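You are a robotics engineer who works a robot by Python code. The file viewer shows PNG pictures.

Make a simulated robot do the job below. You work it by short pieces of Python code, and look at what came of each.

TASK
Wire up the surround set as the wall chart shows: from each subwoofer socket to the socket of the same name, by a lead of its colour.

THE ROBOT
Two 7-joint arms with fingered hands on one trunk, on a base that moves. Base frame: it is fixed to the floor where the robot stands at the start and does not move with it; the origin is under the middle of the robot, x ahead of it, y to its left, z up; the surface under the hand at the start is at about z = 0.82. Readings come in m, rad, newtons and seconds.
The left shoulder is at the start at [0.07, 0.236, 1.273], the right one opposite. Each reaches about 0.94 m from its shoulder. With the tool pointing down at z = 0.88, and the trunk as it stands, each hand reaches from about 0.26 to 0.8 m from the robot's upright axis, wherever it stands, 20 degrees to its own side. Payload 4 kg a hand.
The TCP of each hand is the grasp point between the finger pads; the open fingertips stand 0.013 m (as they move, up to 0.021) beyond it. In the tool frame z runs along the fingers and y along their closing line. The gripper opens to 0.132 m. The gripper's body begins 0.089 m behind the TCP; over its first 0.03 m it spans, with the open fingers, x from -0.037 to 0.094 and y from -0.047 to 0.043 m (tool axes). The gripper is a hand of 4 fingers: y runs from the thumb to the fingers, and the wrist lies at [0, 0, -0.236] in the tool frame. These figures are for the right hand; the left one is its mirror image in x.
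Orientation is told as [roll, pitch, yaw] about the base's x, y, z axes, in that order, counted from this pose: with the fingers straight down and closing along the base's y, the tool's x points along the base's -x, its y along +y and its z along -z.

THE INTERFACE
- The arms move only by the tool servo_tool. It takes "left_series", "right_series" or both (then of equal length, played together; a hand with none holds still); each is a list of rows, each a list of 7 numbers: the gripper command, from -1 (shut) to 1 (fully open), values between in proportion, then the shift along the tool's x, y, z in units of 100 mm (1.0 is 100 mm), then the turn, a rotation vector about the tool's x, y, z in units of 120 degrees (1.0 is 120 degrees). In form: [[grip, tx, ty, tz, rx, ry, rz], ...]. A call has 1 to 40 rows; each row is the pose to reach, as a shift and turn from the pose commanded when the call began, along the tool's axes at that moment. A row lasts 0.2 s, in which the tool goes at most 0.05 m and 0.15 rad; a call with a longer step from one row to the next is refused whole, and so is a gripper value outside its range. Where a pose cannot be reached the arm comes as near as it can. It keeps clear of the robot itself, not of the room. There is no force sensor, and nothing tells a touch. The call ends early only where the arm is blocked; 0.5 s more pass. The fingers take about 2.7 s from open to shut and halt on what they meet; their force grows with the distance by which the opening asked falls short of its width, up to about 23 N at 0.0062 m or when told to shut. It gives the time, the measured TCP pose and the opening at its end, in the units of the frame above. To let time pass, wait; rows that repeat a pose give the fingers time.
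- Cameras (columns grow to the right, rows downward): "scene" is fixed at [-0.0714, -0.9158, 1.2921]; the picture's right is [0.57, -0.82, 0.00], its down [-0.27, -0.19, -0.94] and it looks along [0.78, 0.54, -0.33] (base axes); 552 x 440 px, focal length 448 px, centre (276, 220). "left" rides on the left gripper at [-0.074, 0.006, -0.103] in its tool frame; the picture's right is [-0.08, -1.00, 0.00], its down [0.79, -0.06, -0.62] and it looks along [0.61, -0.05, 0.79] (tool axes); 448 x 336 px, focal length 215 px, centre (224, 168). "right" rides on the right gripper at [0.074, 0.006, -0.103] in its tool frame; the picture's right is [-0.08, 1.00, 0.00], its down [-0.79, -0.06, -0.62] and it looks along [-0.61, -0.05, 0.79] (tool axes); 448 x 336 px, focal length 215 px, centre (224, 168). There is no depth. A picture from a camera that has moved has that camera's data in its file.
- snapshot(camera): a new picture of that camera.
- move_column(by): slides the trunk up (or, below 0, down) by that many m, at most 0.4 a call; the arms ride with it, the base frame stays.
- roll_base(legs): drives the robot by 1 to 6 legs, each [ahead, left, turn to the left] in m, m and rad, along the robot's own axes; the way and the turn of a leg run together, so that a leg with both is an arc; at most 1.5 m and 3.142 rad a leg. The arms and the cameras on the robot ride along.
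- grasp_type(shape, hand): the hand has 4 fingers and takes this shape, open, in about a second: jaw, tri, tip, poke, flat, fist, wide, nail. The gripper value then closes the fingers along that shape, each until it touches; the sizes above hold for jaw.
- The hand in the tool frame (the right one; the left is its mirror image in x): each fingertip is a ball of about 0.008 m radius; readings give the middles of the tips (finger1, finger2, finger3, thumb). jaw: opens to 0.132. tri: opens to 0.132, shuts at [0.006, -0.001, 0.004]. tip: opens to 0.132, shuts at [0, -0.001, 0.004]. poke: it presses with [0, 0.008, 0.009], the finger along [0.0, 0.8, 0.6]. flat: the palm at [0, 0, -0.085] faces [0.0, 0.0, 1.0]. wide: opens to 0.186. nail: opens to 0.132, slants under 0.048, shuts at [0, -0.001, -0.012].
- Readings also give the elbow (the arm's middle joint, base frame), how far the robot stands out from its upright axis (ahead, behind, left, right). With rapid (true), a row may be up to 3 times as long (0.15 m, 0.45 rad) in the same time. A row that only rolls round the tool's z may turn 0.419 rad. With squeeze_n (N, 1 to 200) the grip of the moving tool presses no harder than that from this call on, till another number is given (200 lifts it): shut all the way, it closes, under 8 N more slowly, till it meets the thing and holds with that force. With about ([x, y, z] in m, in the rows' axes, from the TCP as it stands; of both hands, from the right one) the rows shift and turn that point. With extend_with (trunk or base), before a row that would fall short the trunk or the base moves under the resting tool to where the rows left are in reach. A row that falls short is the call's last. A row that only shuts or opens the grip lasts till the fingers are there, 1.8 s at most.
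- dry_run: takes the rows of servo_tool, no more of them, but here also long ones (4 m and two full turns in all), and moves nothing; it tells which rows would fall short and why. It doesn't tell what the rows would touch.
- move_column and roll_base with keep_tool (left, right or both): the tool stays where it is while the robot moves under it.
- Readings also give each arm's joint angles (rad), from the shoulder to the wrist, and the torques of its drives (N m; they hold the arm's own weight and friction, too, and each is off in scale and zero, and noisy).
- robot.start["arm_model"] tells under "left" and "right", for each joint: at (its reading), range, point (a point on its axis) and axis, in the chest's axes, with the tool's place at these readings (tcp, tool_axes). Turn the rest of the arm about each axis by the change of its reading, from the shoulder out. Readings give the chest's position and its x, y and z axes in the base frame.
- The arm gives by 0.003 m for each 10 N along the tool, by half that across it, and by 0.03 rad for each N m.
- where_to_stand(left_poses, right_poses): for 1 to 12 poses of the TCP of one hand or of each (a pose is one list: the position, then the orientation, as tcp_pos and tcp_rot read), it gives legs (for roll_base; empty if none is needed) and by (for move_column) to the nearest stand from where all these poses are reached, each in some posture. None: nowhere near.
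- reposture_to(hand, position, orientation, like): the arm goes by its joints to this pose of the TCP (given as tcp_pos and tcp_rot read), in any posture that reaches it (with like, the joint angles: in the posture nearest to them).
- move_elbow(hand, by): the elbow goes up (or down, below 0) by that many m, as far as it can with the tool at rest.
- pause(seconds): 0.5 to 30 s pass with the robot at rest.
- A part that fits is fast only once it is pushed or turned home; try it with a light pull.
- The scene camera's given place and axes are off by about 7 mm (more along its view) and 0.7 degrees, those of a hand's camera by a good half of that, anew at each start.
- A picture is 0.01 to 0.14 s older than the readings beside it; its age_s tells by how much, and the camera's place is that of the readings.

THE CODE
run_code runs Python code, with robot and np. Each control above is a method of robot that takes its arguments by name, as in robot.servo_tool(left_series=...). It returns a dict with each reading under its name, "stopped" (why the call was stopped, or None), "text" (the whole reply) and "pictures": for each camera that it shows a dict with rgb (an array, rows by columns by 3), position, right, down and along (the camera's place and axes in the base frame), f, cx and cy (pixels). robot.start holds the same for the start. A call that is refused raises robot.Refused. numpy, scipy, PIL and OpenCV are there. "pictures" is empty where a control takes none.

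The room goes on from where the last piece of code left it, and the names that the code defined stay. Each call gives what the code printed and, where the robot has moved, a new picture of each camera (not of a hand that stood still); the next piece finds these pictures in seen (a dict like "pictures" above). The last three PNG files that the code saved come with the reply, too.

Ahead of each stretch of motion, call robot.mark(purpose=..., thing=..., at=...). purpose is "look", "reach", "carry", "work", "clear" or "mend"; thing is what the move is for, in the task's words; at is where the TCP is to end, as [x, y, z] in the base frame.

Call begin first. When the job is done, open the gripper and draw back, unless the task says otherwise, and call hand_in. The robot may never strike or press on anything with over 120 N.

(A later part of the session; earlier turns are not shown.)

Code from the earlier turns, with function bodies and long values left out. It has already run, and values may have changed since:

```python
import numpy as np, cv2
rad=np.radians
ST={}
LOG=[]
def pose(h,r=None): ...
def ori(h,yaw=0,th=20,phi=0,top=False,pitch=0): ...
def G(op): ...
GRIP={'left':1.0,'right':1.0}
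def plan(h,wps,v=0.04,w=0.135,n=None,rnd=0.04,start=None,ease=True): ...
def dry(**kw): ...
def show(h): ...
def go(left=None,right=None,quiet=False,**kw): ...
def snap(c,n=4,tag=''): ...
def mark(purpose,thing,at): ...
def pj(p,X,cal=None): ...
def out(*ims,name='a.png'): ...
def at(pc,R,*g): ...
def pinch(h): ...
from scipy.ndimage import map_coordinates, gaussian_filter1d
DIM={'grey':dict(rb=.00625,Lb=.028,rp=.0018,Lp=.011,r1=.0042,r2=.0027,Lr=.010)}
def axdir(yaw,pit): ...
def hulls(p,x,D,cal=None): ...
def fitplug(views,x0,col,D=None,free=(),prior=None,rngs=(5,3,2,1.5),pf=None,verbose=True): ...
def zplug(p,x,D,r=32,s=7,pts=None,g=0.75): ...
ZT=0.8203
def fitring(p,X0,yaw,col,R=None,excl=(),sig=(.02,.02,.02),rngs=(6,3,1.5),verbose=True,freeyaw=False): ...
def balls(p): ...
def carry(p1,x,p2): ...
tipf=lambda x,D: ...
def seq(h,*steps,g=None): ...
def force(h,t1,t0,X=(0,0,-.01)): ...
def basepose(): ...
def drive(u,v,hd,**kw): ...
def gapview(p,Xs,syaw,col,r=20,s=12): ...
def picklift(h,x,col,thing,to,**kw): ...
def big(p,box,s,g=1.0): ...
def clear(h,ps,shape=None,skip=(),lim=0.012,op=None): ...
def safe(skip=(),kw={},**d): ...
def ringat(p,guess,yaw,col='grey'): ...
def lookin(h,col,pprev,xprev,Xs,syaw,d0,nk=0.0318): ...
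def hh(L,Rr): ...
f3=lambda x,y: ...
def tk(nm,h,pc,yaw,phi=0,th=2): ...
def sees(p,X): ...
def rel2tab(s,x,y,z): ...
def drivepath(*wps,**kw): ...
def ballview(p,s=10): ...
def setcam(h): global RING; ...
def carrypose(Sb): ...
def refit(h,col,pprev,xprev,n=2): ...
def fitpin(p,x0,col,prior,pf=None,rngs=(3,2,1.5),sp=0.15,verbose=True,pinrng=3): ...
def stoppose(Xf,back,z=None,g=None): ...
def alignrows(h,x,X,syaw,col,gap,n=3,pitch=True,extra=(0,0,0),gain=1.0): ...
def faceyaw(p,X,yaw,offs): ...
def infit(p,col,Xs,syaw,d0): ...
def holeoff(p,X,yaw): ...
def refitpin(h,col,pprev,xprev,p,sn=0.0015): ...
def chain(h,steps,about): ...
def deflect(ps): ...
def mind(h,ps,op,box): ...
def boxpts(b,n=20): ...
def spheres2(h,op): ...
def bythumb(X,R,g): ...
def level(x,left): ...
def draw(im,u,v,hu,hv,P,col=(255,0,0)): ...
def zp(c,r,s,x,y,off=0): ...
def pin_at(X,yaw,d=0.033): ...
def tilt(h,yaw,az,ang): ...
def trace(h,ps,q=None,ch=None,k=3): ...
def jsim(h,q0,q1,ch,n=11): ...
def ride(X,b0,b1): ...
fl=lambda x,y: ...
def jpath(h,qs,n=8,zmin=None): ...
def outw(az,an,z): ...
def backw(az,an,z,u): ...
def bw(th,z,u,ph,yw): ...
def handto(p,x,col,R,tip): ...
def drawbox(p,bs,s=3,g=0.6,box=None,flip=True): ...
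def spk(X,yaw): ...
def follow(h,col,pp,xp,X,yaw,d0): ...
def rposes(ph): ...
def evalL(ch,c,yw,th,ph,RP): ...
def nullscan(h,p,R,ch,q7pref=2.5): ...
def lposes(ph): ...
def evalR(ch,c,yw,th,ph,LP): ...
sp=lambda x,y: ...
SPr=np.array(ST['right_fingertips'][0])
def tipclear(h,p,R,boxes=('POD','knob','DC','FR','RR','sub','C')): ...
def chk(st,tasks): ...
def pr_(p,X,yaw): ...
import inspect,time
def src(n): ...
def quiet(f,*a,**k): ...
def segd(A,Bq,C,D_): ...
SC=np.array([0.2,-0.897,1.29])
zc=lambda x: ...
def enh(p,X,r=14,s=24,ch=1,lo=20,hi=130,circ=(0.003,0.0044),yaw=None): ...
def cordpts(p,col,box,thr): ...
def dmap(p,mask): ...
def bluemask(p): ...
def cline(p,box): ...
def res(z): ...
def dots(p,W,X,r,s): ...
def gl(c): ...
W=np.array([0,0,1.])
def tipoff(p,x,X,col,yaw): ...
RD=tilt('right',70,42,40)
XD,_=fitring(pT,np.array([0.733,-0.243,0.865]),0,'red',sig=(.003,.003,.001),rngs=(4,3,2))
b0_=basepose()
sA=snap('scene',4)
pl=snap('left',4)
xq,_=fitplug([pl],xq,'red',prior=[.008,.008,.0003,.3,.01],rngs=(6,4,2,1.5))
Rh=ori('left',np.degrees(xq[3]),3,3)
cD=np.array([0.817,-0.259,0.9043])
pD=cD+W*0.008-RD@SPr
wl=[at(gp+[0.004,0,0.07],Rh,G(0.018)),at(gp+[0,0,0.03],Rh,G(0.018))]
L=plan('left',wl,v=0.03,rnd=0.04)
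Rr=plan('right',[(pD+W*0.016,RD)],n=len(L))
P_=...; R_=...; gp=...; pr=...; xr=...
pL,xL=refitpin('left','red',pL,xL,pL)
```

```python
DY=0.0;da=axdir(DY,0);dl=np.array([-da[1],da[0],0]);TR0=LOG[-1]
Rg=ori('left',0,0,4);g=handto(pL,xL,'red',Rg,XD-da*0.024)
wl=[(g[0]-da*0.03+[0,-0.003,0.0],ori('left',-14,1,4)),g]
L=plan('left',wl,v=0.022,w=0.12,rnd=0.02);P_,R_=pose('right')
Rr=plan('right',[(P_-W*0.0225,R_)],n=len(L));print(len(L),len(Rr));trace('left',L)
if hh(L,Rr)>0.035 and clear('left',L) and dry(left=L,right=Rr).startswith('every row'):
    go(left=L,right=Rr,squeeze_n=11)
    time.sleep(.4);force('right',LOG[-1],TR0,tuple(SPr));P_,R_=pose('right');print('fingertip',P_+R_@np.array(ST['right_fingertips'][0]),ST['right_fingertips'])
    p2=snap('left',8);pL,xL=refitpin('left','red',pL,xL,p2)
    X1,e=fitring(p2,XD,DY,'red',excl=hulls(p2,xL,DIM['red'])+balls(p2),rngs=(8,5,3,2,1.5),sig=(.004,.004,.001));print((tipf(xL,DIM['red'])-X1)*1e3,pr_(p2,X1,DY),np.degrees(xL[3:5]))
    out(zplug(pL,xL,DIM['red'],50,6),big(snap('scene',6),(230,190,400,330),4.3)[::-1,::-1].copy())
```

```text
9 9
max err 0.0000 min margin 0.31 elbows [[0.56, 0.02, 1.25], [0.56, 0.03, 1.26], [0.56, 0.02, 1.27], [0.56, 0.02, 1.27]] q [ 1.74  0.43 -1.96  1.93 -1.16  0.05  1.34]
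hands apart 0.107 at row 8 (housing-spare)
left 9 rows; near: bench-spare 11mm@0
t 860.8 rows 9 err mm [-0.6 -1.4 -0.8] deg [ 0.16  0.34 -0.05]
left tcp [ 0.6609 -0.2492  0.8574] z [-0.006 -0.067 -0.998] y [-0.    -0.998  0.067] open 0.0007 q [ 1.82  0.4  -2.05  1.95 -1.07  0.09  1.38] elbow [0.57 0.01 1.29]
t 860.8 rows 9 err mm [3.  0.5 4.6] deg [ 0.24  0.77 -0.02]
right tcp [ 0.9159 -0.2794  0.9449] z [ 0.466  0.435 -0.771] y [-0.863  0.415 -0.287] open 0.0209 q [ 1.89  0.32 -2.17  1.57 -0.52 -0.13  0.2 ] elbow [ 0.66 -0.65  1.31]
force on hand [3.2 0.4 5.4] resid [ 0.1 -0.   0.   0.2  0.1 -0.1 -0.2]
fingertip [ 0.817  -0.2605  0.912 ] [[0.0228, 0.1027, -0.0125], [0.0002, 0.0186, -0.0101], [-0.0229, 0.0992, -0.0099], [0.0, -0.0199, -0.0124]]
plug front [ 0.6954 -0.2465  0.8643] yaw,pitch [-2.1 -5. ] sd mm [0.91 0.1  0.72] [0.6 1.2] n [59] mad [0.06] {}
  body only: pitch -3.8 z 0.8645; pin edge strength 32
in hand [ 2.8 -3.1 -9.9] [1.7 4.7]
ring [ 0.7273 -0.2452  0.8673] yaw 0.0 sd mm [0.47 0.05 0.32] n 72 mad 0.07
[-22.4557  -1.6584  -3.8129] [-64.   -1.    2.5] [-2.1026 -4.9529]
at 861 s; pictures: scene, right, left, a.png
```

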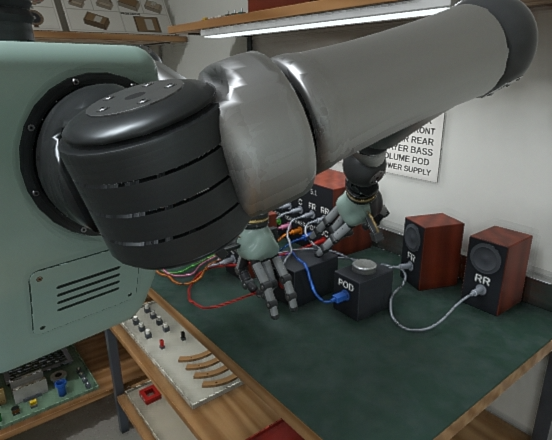

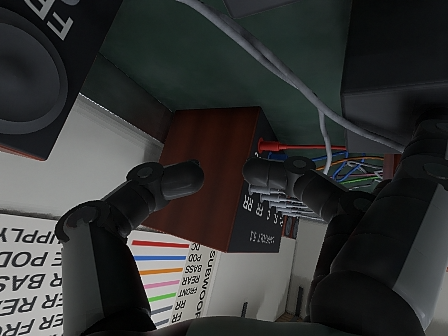

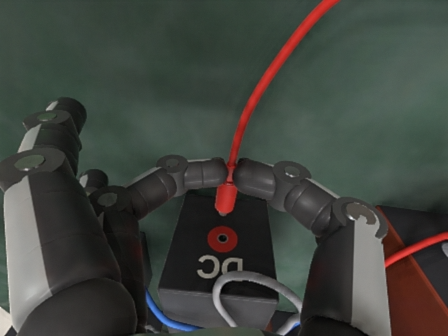

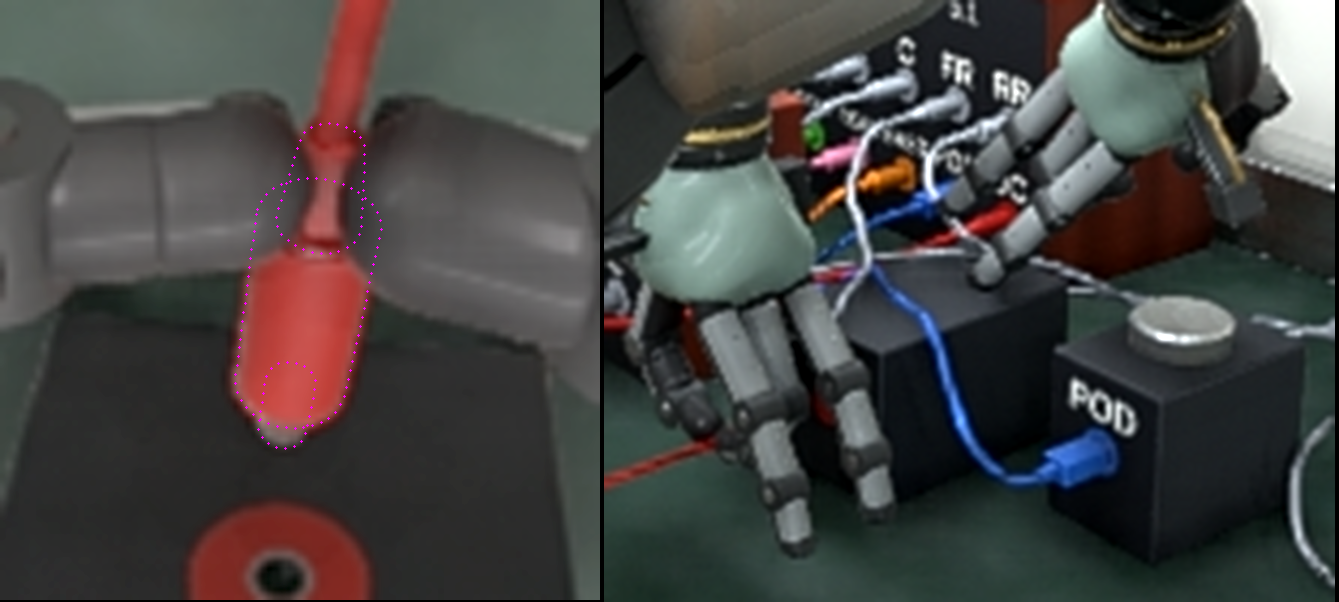

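```python
I_=p2['rgb'].astype(float)@np.array([-1,1.5,-0.5]);E_=[]
for v_ in list(np.arange(-0.277,-0.262,0.002))+list(np.arange(-0.238,-0.215,0.002)):
    us_=np.arange(0.715,0.745,0.0004);q_=np.array([pj(p2,np.array([u_,v_,ZT])) for u_ in us_]);pf_=gaussian_filter1d(map_coordinates(I_,[q_[:,1],q_[:,0]],order=1),3,order=1);E_.append((v_,us_[pf_.argmin()]))
E_=np.array(E_);print(E_.round(4).T,np.degrees(np.arctan(-np.polyfit(E_[:,0],E_[:,1],1)[0])))
Rg=ori('left',1.5,4,4);g=handto(pL,xL,'red',Rg,X1-da*0.0045)
L=plan('left',[g],n=3);P_,R_=pose('right');Rr=plan('right',[(P_-W*0.012+da*0.003,R_)],n=len(L))
if hh(L,Rr)>0.035 and clear('left',L):
    go(left=L,right=Rr)
    time.sleep(.4);force('right',LOG[-1],TR0,tuple(SPr));P_,R_=pose('right');print('fingertip',P_+R_@np.array(ST['right_fingertips'][0]),ST['right_fingertips'][0])
    p4=snap('left',10);xc=carry(pL,xL,p4)
    X1,e=fitring(p4,X1,DY,'red',excl=hulls(p4,xc,DIM['red'])+balls(p4),rngs=(8,5,3,2,1.5),sig=(.003,.003,.001));print((tipf(xc,DIM['red'])-X1)*1e3,pr_(p4,X1,DY),np.degrees(xc[3:5]))
    out(zplug(p4,xc,DIM['red'],36,10),enh(p4,X1,yaw=DY,hi=160))
```

```text
[[-0.277  -0.275  -0.273  -0.271  -0.269  -0.267  -0.265  -0.263  -0.238  -0.236  -0.234  -0.232  -0.23   -0.228  -0.226  -0.224  -0.222  -0.22   -0.218
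  -0.216 ]
 [ 0.7326  0.733   0.7326  0.733   0.7322  0.7322  0.7314  0.733   0.7178  0.7194  0.7314  0.7322  0.7322  0.7314  0.7318  0.7326  0.7326  0.733   0.7322
   0.7322]] 1.5217772133421557
hands apart 0.106 at row 2 (housing-spare)
left 3 rows; near: 
t 861.9 rows 3 err mm [-1.3 -1.5  0.5] deg [-0.17 -0.14  0.05]
left tcp [ 0.6783 -0.2504  0.8584] z [ 0.074 -0.071 -0.995] y [ 0.027 -0.997  0.073] open 0.0007 q [ 1.81  0.41 -2.05  1.96 -1.05  0.01  1.4 ] elbow [0.56 0.01 1.29]
t 861.9 rows 3 err mm [-0.2 -0.4  7.1] deg [0.78 1.89 0.09]
right tcp [ 0.9188 -0.2798  0.94  ] z [ 0.439  0.446 -0.78 ] y [-0.873  0.417 -0.253] open 0.0209 q [ 1.87  0.32 -2.16  1.53 -0.52 -0.08  0.19] elbow [ 0.66 -0.65  1.31]
force on hand [ 6.2 -2.4 17.4] resid [-0.1 -0.5  1.1  0.3  0.5 -0.4 -2.4]
fingertip [ 0.8167 -0.2609  0.9111] [0.0232, 0.1043, -0.0139]
ring [ 0.7267 -0.244   0.8681] yaw 0.0 sd mm [0.56 0.06 0.35] n 54 mad 0.08
[-5.2103 -1.1785 -0.2988] [-47.2  -1.9   2.7] [-0.1425 -0.4537]
at 862 s; pictures: scene, right, left, a.png
```

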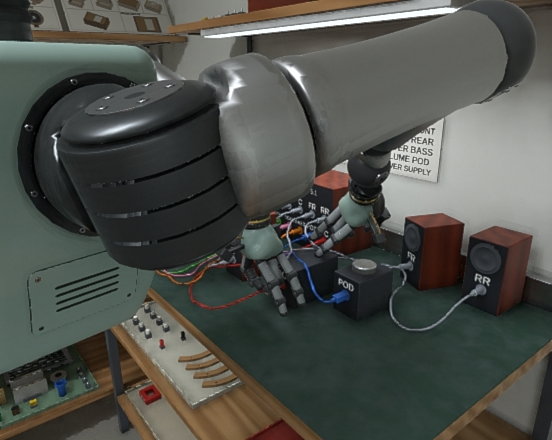

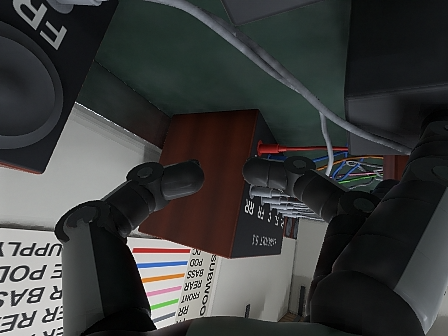

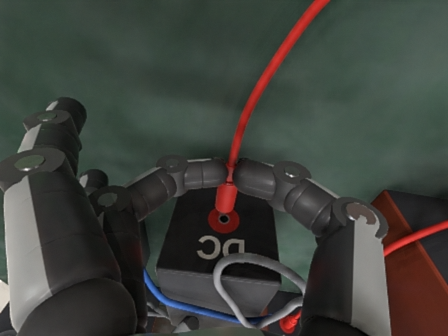

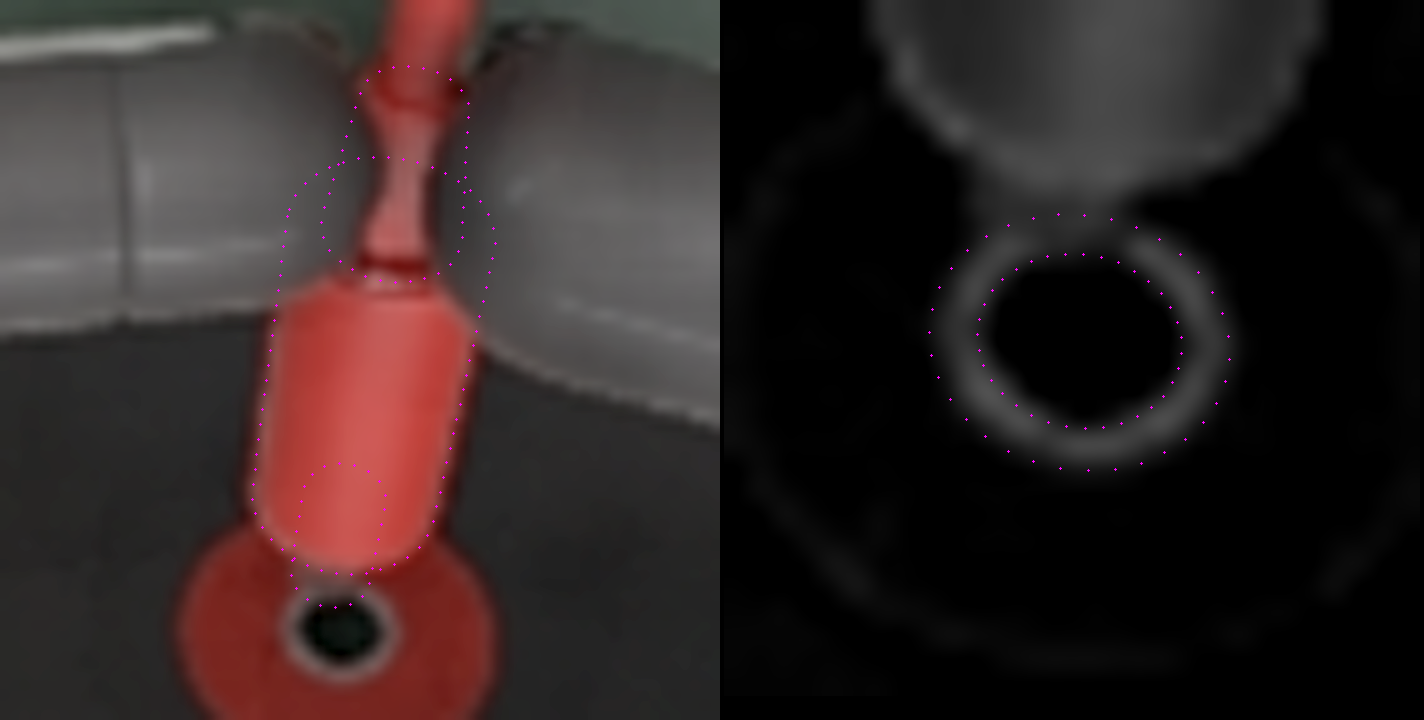

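```python
pL,xL=p4,xc;T0=LOG[-1];DY=rad(0.5);da=axdir(DY,0);dl=np.array([-da[1],da[0],0])
mark('work','red plug into the power supply',pose('left')[0]+da*0.016)
go(left=seq('left',da*0.003+dl*0.0012+W*0.0005,da*0.0065+dl*0.0012+W*0.0005))
time.sleep(.4);p6=snap('left',12);X1=ringat(p6,X1,DY,'red');X1=ringat(p6,X1,DY,'red');x6=carry(pL,xL,p6)
print(X1,(tipf(x6,DIM['red'])-X1)*1e3,pr_(p6,X1,DY));force('left',LOG[-1],T0)
out(zplug(p6,x6,DIM['red'],36,10),enh(p6,X1,yaw=DY,hi=130))
```

```text
t 862.7 rows 2 err mm [-0.2  0.7  1.7] deg [-0.06  0.11 -0.06]
left tcp [ 0.6846 -0.2485  0.8606] z [ 0.072 -0.072 -0.995] y [ 0.026 -0.997  0.074] open 0.0007 q [ 1.82  0.41 -2.05  1.94 -1.05  0.02  1.39] elbow [0.56 0.01 1.29]
[ 0.7259 -0.244   0.8672] [1.2609 0.3322 0.4677] [-41.   -0.    3.1]
force on hand [0.1 0.  0.1] resid [-0.3  0.1  0.3  0.3 -0.1 -0.2  0. ]
at 863 s; pictures: scene, left, a.png
```

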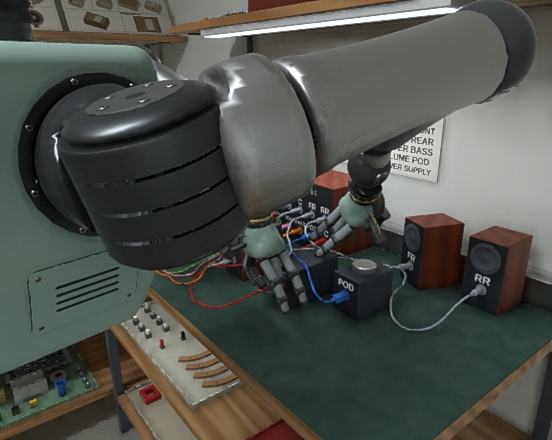

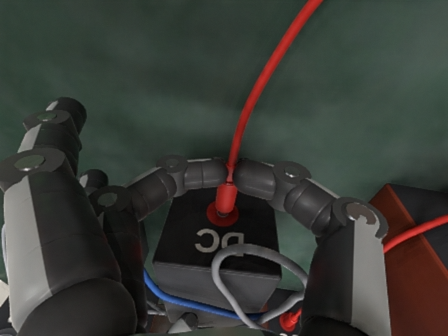

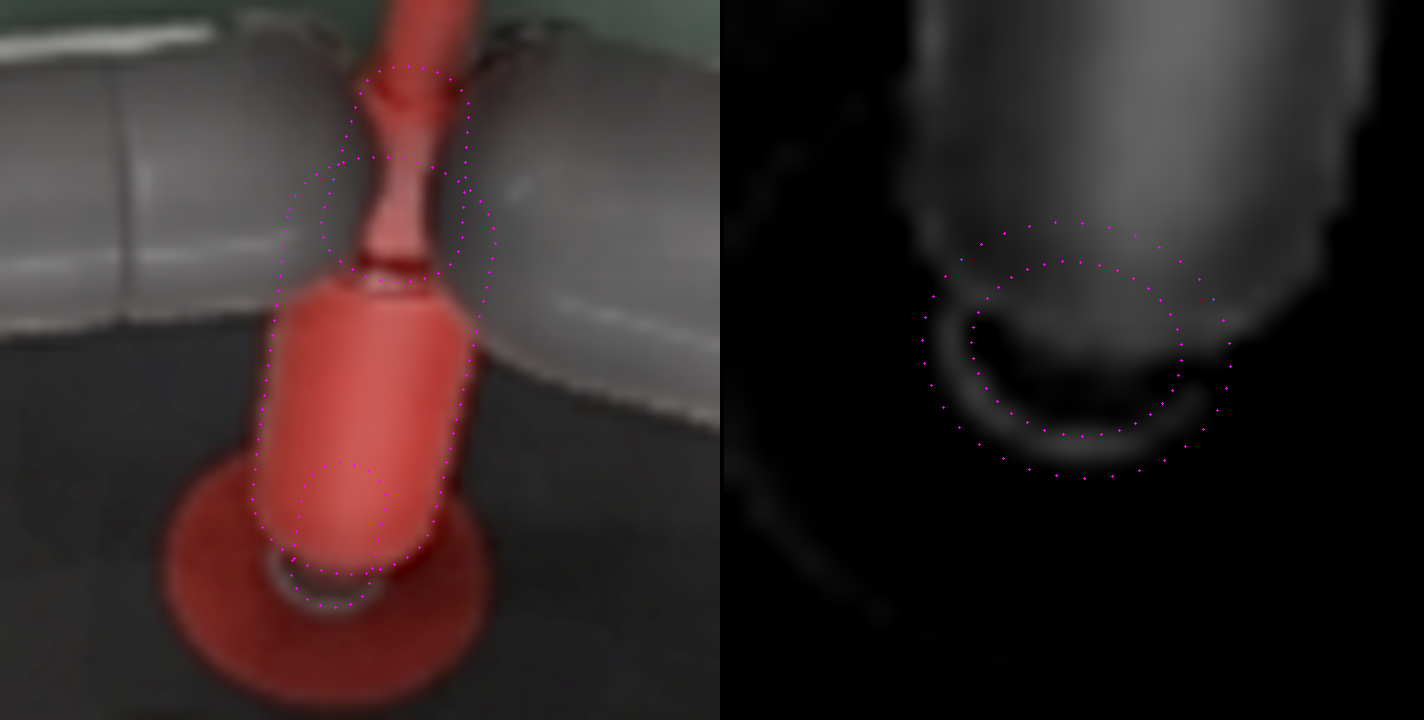

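```python
pL,xL=p6,x6;pc=pinch('left')
L=chain('left',[(da*0.0025-W*0.0005,-dl*0),(da*0.005-W*0.0003,-dl*1),(da*0.0075+W*0.0003,-dl*2)],pc)
go(left=L)
pL,xL,X2=lookin('left','red',pL,xL,X1,DY,0.006);print(pr_(pL,X2,DY));force('right',LOG[-1],TR0,tuple(SPr))
out(zplug(pL,xL,DIM['red'],36,10),enh(pL,X2,yaw=DY,hi=130))
```

```text
t 863.8 rows 3 err mm [-1.5  0.8 -3.1] deg [-0.02  0.39 -0.06]
left tcp [ 0.691  -0.2477  0.8578] z [ 0.1   -0.072 -0.992] y [ 0.023 -0.997  0.075] open 0.0 q [ 1.81  0.41 -2.05  1.94 -1.05 -0.01  1.38] elbow [0.56 0.02 1.28]
depth 4.6 yaw err -2.9 pitch 0.2 in hand [-0.6 -4.5 -9.3] [3.7 5.7] socket [ 0.7261 -0.2442  0.8669] moved [ 0.1 -0.2 -0.3] open 0.0
force on hand [-7.   0.6  1.1] resid [-0.3 -0.2  0.2  0.5 -0.1 -0.4  0.2]
[-36.1   0.6   3.1]
force on hand [ 5.5 -2.5 17.3] resid [-0.1 -0.8  0.5 -0.7  0.1  0.2 -1. ]
at 864 s; pictures: scene, left, a.png
```

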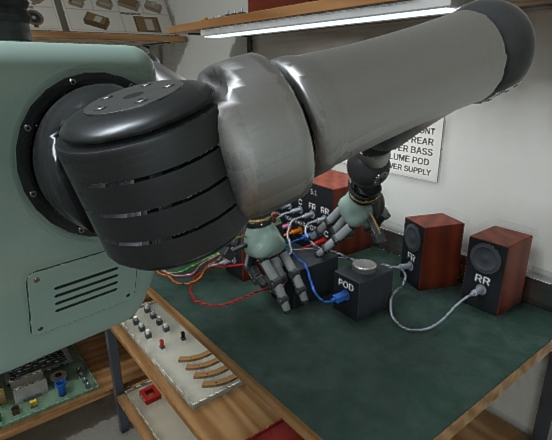

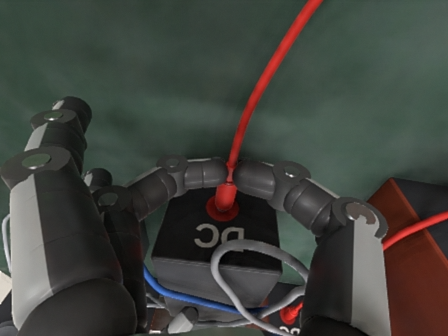

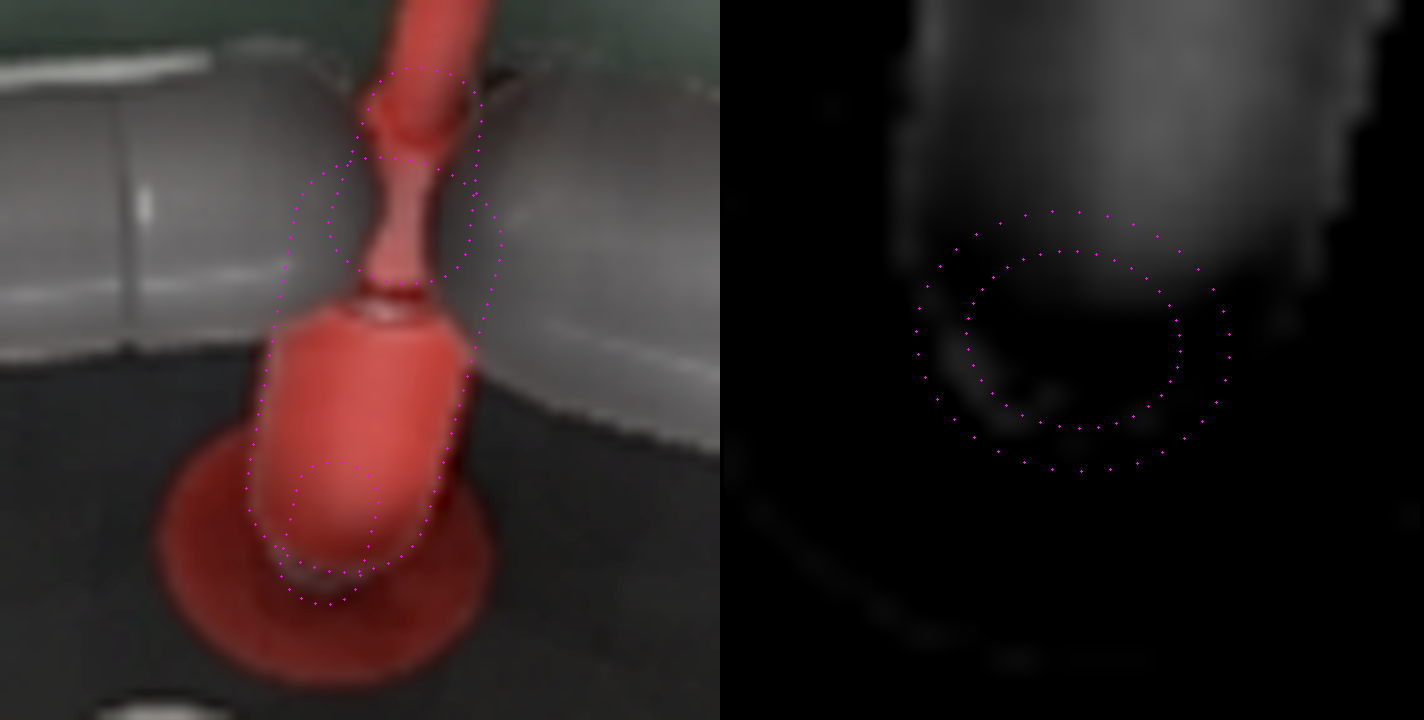

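```python
pc=pinch('left');X1=X2
L=chain('left',[(da*0.0035+W*0.0003-dl*0.001,-dl*0.7),(da*0.007+W*0.0006-dl*0.0017,-dl*1.4),(da*0.0105+W*0.0009-dl*0.002,-dl*2)],pc)
go(left=L)
time.sleep(.4);p7=snap('left',10);x7,X7=infit(p7,'red',X1,DY,0.0095);force('left',LOG[-1],T0);force('right',LOG[-1],TR0,tuple(SPr))
out(gapview(p7,X7,DY,'red'),enh(p7,X7,yaw=DY,ch=0,lo=40,hi=200))
```

```text
t 864.9 rows 3 err mm [-4.  -0.4 -1. ] deg [0.26 0.17 0.15]
left tcp [ 0.698  -0.25    0.8578] z [ 0.132 -0.067 -0.989] y [ 0.023 -0.997  0.07 ] open 0.0 q [ 1.81  0.4  -2.05  1.93 -1.04 -0.04  1.38] elbow [0.56 0.01 1.29]
628 depth 9.1 yaw -0.9 pitch 9.6 ring [ 0.7255 -0.2441  0.8669] pinch-ring [-30.3  -1.6   2.8] hand yaw 1.8
force on hand [-15.4   0.1  -2. ] resid [-0.6  1.   0.5  0.5 -0.  -0.3 -0.9]
force on hand [ 2.6 -2.4 17.4] resid [-0.2 -0.8 -0.3 -1.6  0.8  0.8 -1.6]
at 865 s; pictures: scene, left, a.png
```

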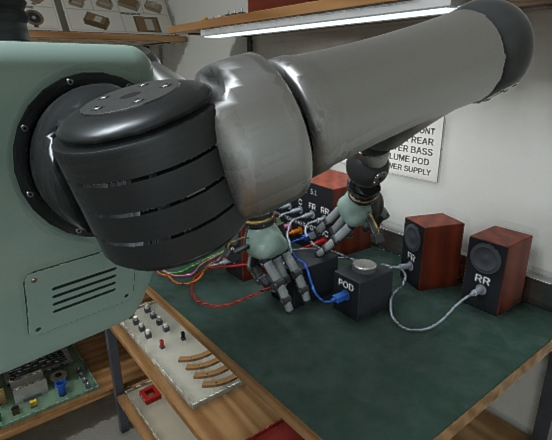

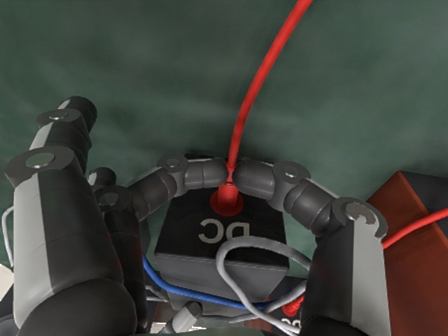

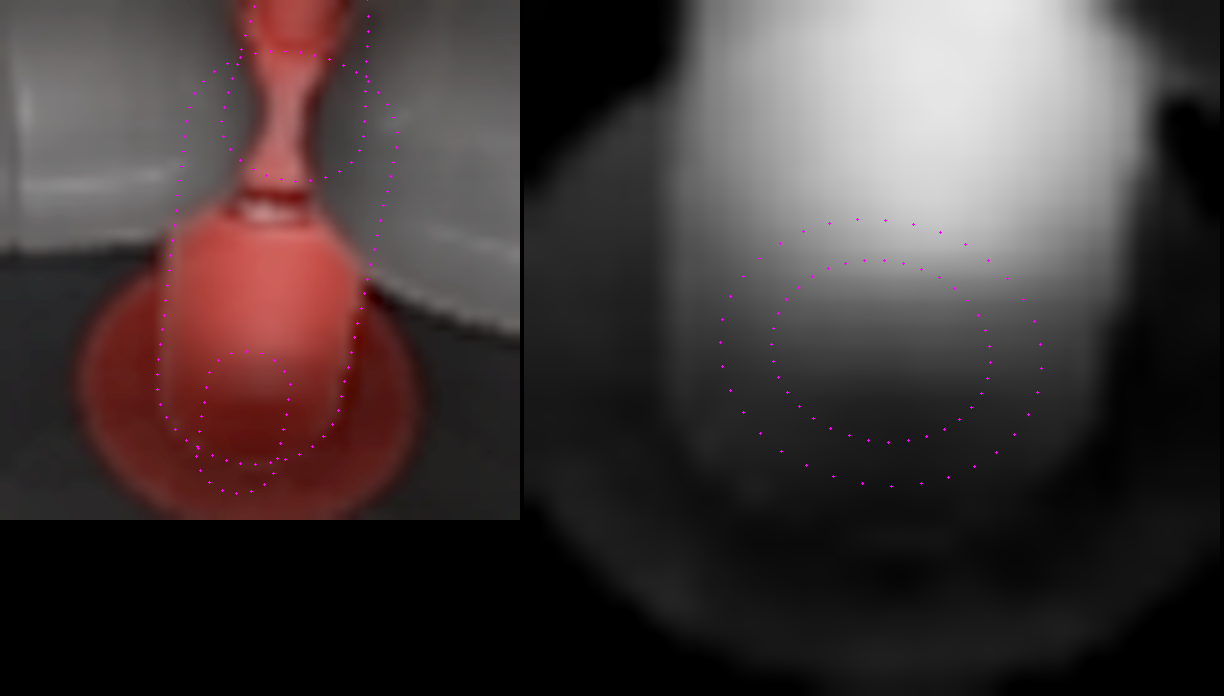

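```python
go(left=seq('left',da*0.003+W*0.0003+dl*0.0003))
time.sleep(.4);p7b=snap('left',12);x7,X7b=infit(p7b,'red',X7,DY,0.0095);force('left',LOG[-1],T0)
out(gapview(p7b,X7b,DY,'red'),enh(p7b,X7b,yaw=DY,ch=0,lo=35,hi=100))
```

```text
t 865.6 rows 1 err mm [-3.6  0.9  0.5] deg [ 0.1  0.4 -0.1]
left tcp [ 0.6974 -0.2488  0.8586] z [ 0.124 -0.065 -0.99 ] y [ 0.022 -0.997  0.068] open 0.0 q [ 1.81  0.4  -2.05  1.92 -1.04 -0.04  1.38] elbow [0.56 0.01 1.29]
629 depth 7.6 yaw -1.1 pitch 8.9 ring [ 0.7267 -0.2429  0.8675] pinch-ring [-30.2  -1.4   2.2] hand yaw 1.7
force on hand [-20.2   0.   -3. ] resid [-0.2  1.6  0.   1.9  0.3 -0.9 -0.6]
at 866 s; pictures: scene, a.png
```

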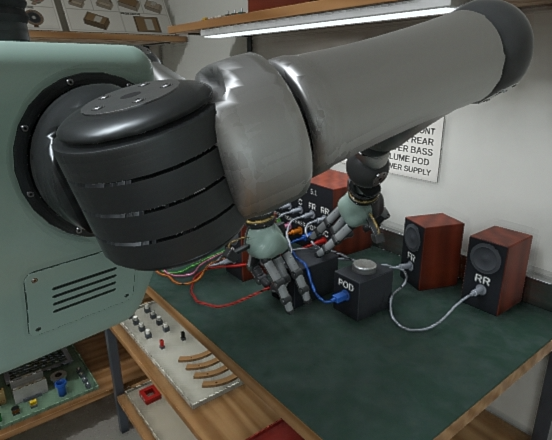

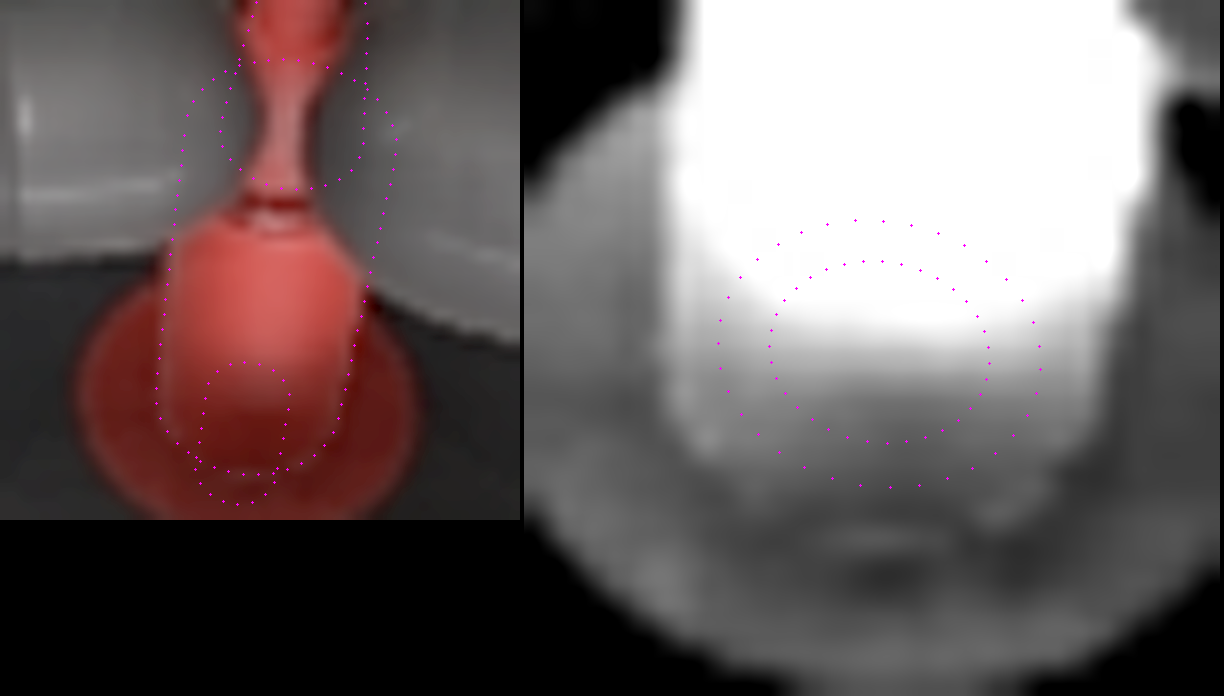

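```python
mark('work','red plug in the power supply (light pull)',pose('left')[0]-da*0.004)
go(left=seq('left',-da*0.006,-da*0.012))
time.sleep(.4);p8=snap('left',12);X8=ringat(p8,X7b,DY,'red');X8=ringat(p8,X8,DY,'red');print(X8,pr_(p8,X8,DY));force('left',LOG[-1],T0)
out(gapview(p8,X8,DY,'red'),enh(p8,X8,yaw=DY,ch=0,lo=35,hi=100))
```

```text
t 866.5 rows 2 err mm [11.6 -0.   1.3] deg [-0.09 -0.69  0.27]
left tcp [ 0.697  -0.2489  0.8599] z [ 0.137 -0.066 -0.988] y [ 0.025 -0.997  0.07 ] open 0.0 q [ 1.81  0.42 -2.05  1.96 -1.05 -0.06  1.4 ] elbow [0.56 0.02 1.29]
[ 0.7263 -0.2442  0.8673] [-31.1  -1.    4. ]
force on hand [ 1.2 -0.4 -4.6] resid [-0.5  1.   0.3  0.7  0.  -0.4  0.8]
at 866 s; pictures: scene, right, a.png
```

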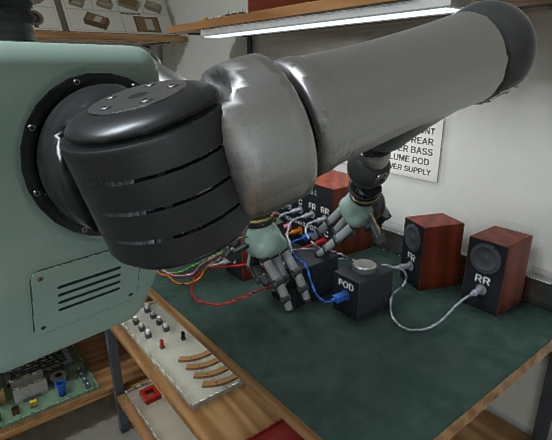

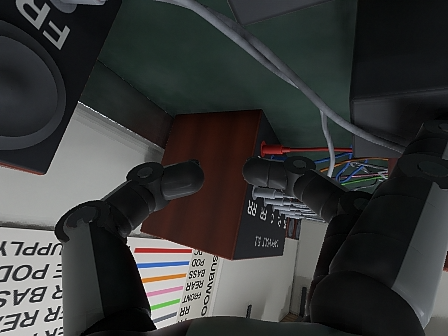

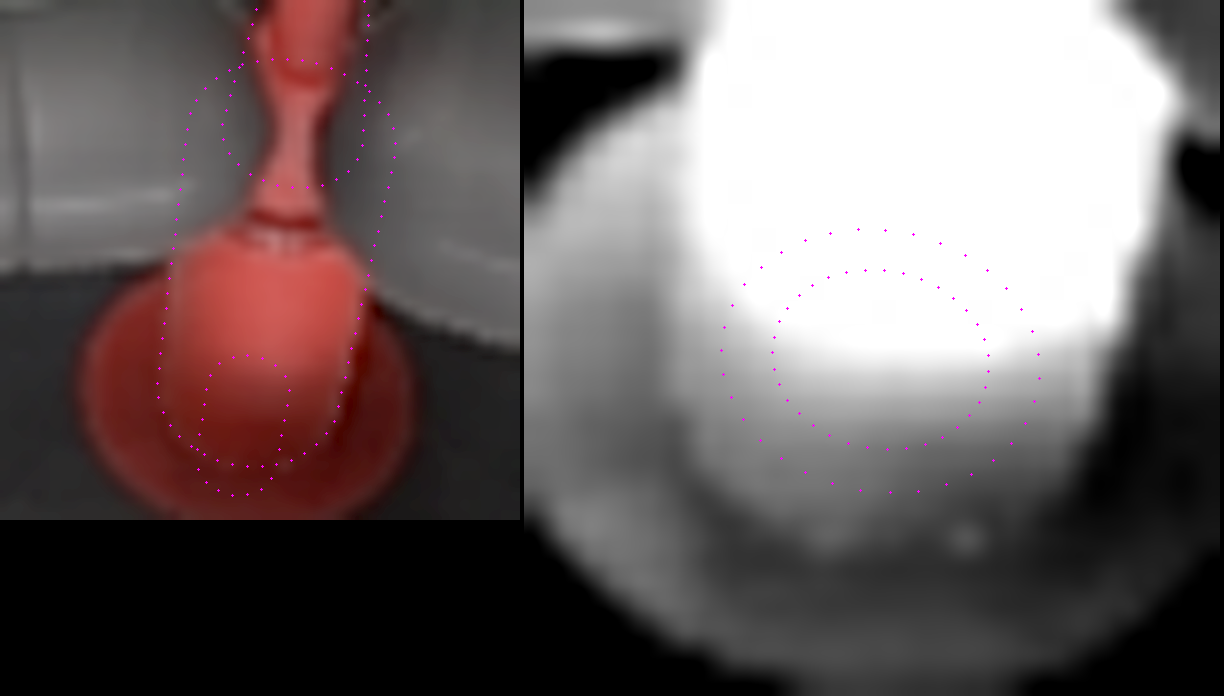

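```python
go(left=seq('left',-da*0.0028-W*0.0015))
time.sleep(.4);p8=snap('left',12);X8=ringat(p8,X8,DY,'red');X8=ringat(p8,X8,DY,'red');print(X8,pr_(p8,X8,DY));force('left',LOG[-1],T0)
out(gapview(p8,X8,DY,'red'),enh(p8,X8,yaw=DY,ch=0,lo=35,hi=100))
```

```text
t 867.2 rows 1 err mm [0.3 0.9 1.6] deg [ 0.01 -0.23  0.  ]
left tcp [ 0.6945 -0.248   0.86  ] z [ 0.141 -0.066 -0.988] y [ 0.025 -0.997  0.07 ] open 0.0 q [ 1.83  0.41 -2.06  1.96 -1.04 -0.05  1.41] elbow [0.56 0.01 1.29]
[ 0.7265 -0.2442  0.8668] [-32.4  -1.3   4.3]
force on hand [ 4.5  0.2 -0.6] resid [-0.4  0.2  0.4  1.6 -0.2 -1.   1.4]
at 867 s; pictures: scene, a.png
```

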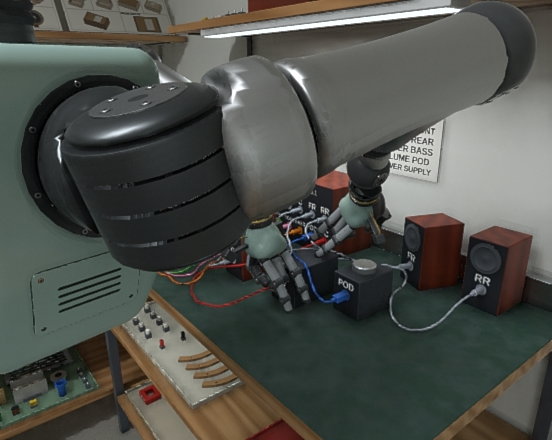

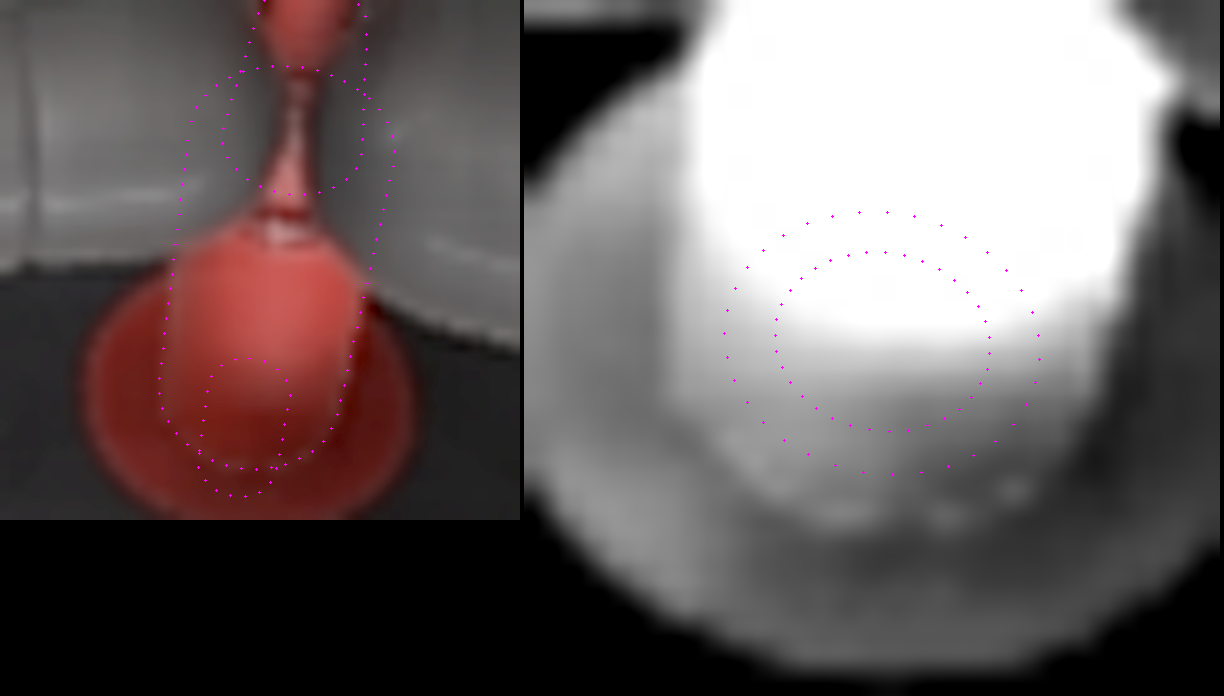

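```python
p,R=pose('left');g0=G(0.022)
L=[(p,R,g0)]+[(a,b,g0) for a,b,c in plan('left',[(p+np.array([-0.004,0,0.016]),R),(p+np.array([-0.045,0,0.028]),R),(p+np.array([-0.06,0,0.05]),R)],v=0.018,rnd=0.008)]
P_,R_=pose('right');Rr=[(P_,R_,GRIP['right'])]+plan('right',[(P_+np.array([-0.004,0,0.03]),R_),(P_+np.array([-0.006,-0.005,0.105]),R_)],n=len(L)-1)
print(len(L),len(Rr))
if hh(L,Rr)>0.035 and clear('left',L) and dry(left=L,right=Rr).startswith('every row'):
    mark('clear','red plug in the power supply',L[-1][0]);go(left=L,right=Rr)
    time.sleep(.4);pl=snap('left',10);pr=snap('right',12);sA=snap('scene',8)
    out(big(pl,(0,0,448,336),2),big(sA,(180,190,420,340),4)[::-1,::-1].copy(),name='a.png');out(big(pr,(240,60,400,210),7),name='b.png')
```

```text
8 8
hands apart 0.102 at row 0 (housing-spare)
left 8 rows; near: 
t 870.1 rows 8 err mm [-3.1 -3.4 -0.9] deg [-0.06 -0.   -0.07]
left tcp [ 0.6315 -0.2514  0.9091] z [ 0.141 -0.067 -0.988] y [ 0.024 -0.997  0.071] open 0.0222 q [ 1.92  0.47 -1.98  2.22 -1.12 -0.04  1.6 ] elbow [0.54 0.03 1.32]
t 870.1 rows 8 err mm [ -7.9   5.  -11.3] deg [-0.96 -1.7   0.41]
right tcp [ 0.9075 -0.2806  1.0327] z [ 0.475  0.43  -0.768] y [-0.859  0.415 -0.3  ] open 0.0209 q [ 2.03  0.35 -2.09  1.63 -0.66 -0.04  0.26] elbow [ 0.64 -0.66  1.36]
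at 870 s; pictures: scene, right, left, a.png, b.png
```

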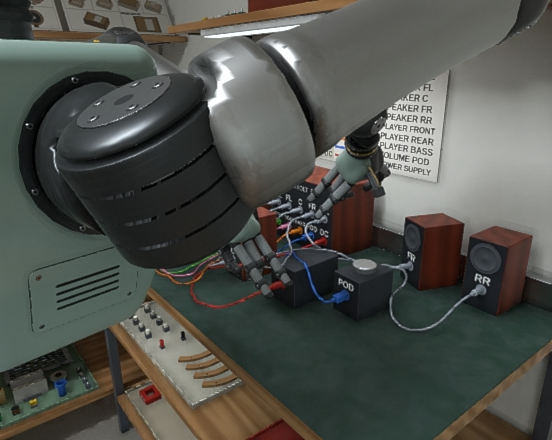

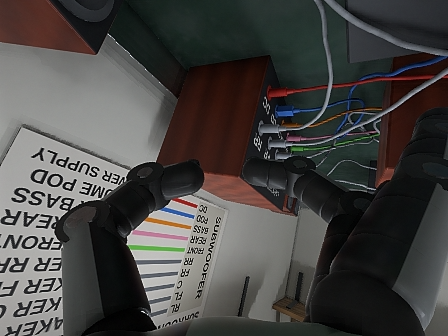

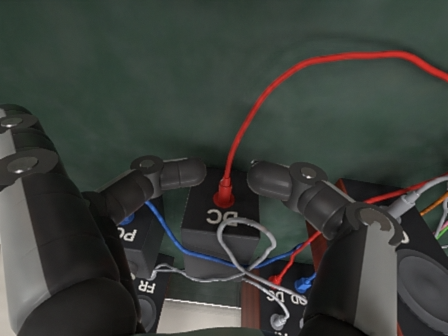

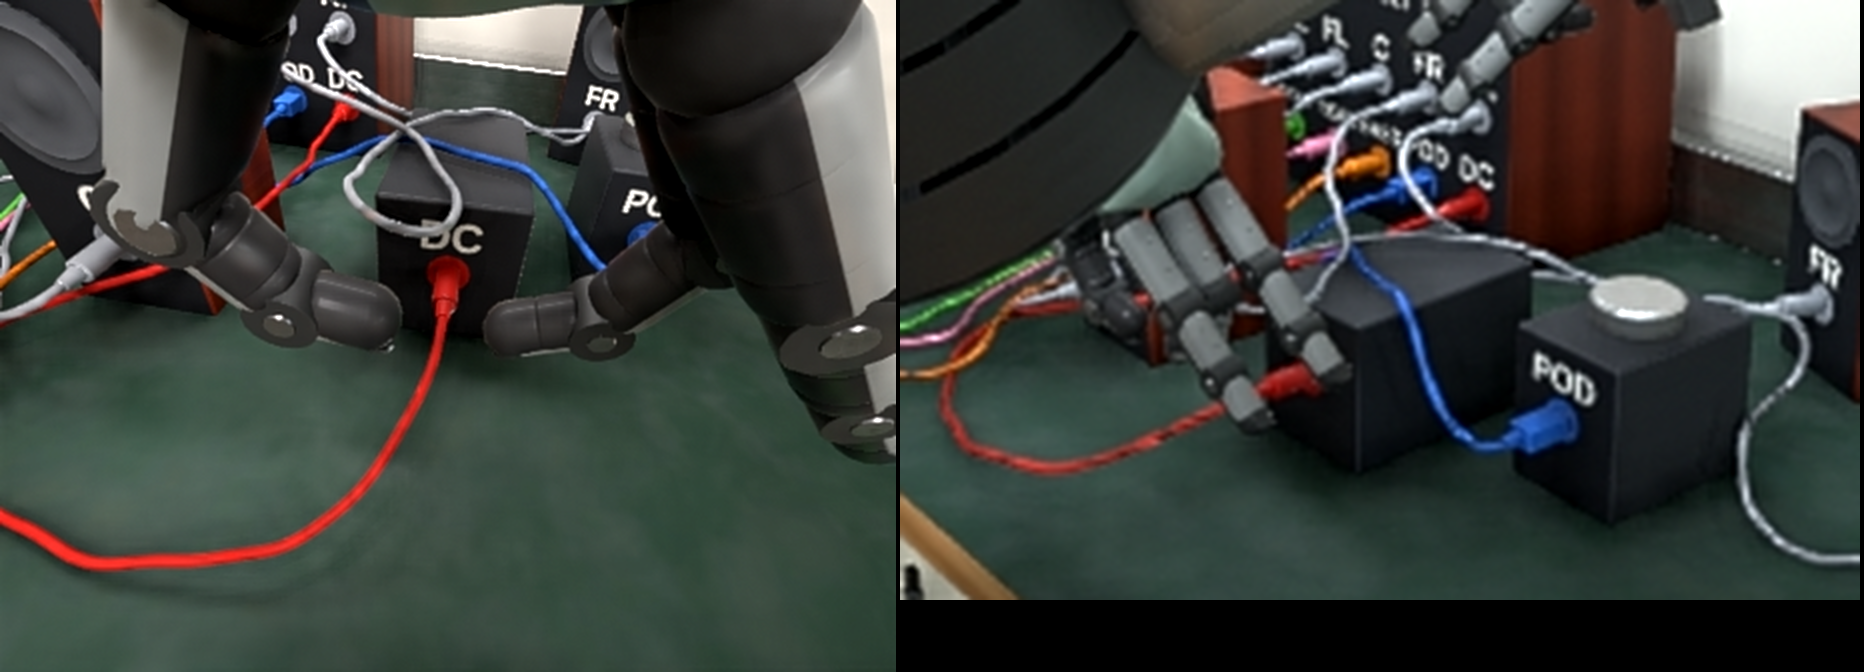

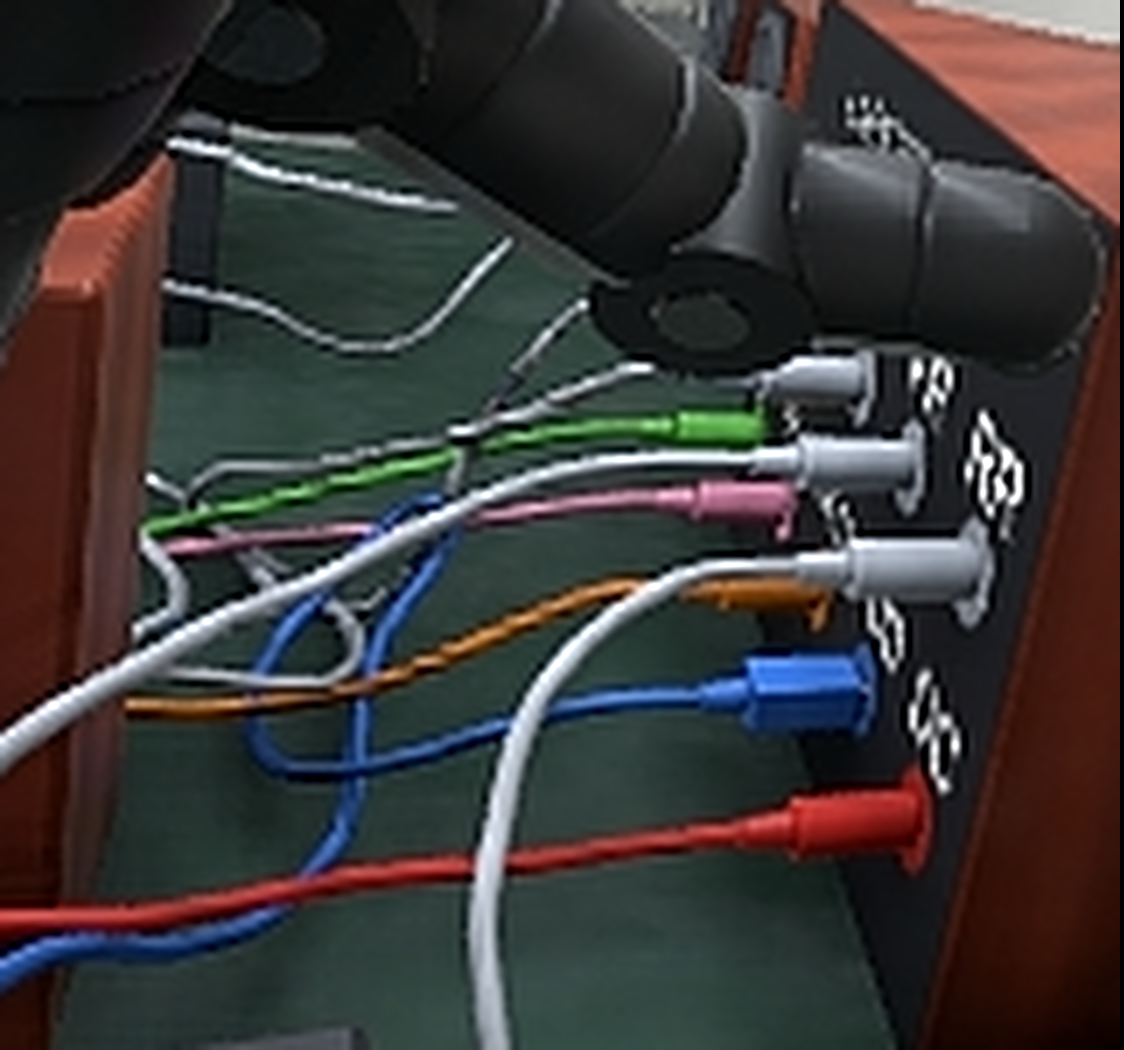

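```python
p,R=pose('left')
wl=[(p+np.array([-0.005,0.01,0.11]),R,-0.3),at((0.63,0.04,1.07),ori('left',52,8,0),1.0)]
wr=[(np.array([0.76,-0.48,1.08]),ori('right',15,14,0),1.0)]
L=plan('left',wl,v=0.035,rnd=0.06);Rr=plan('right',wr,n=len(L));print(len(L),len(Rr))
oL=trace('left',L);oR=trace('right',Rr);print(min(np.linalg.norm(x[2]-SC) for x in oR))
print(hh(L,Rr),clear('left',L,lim=0.05,op=0.13),clear('right',Rr,lim=0.05,op=0.13),dry(left=L,right=Rr)[:80])
```

```text
13 13
max err 0.0001 min margin 0.00 elbows [[0.54, 0.04, 1.33], [0.49, 0.06, 1.39], [0.44, 0.11, 1.39], [0.39, 0.14, 1.38], [0.36, 0.15, 1.39], [0.36, 0.15, 1.39]] q [ 2.57  0.95 -2.38  2.06 -1.4   0.34  1.69]
max err 0.0000 min margin 0.20 elbows [[0.65, -0.68, 1.29], [0.64, -0.7, 1.33], [0.62, -0.72, 1.37], [0.59, -0.74, 1.4], [0.57, -0.76, 1.41], [0.57, -0.76, 1.41]] q [ 2.3   0.65 -1.99  2.02 -1.27  0.3   1.21]
0.41384673834104224
hands apart 0.081 at row 4 (spare-spare)
left 13 rows; near: 
right 13 rows; near: 
0.08143330587404571 True True every row is in reach
left fingertips at the last pose, as now bent (base frame)
at 870 s; pictures: scene
```

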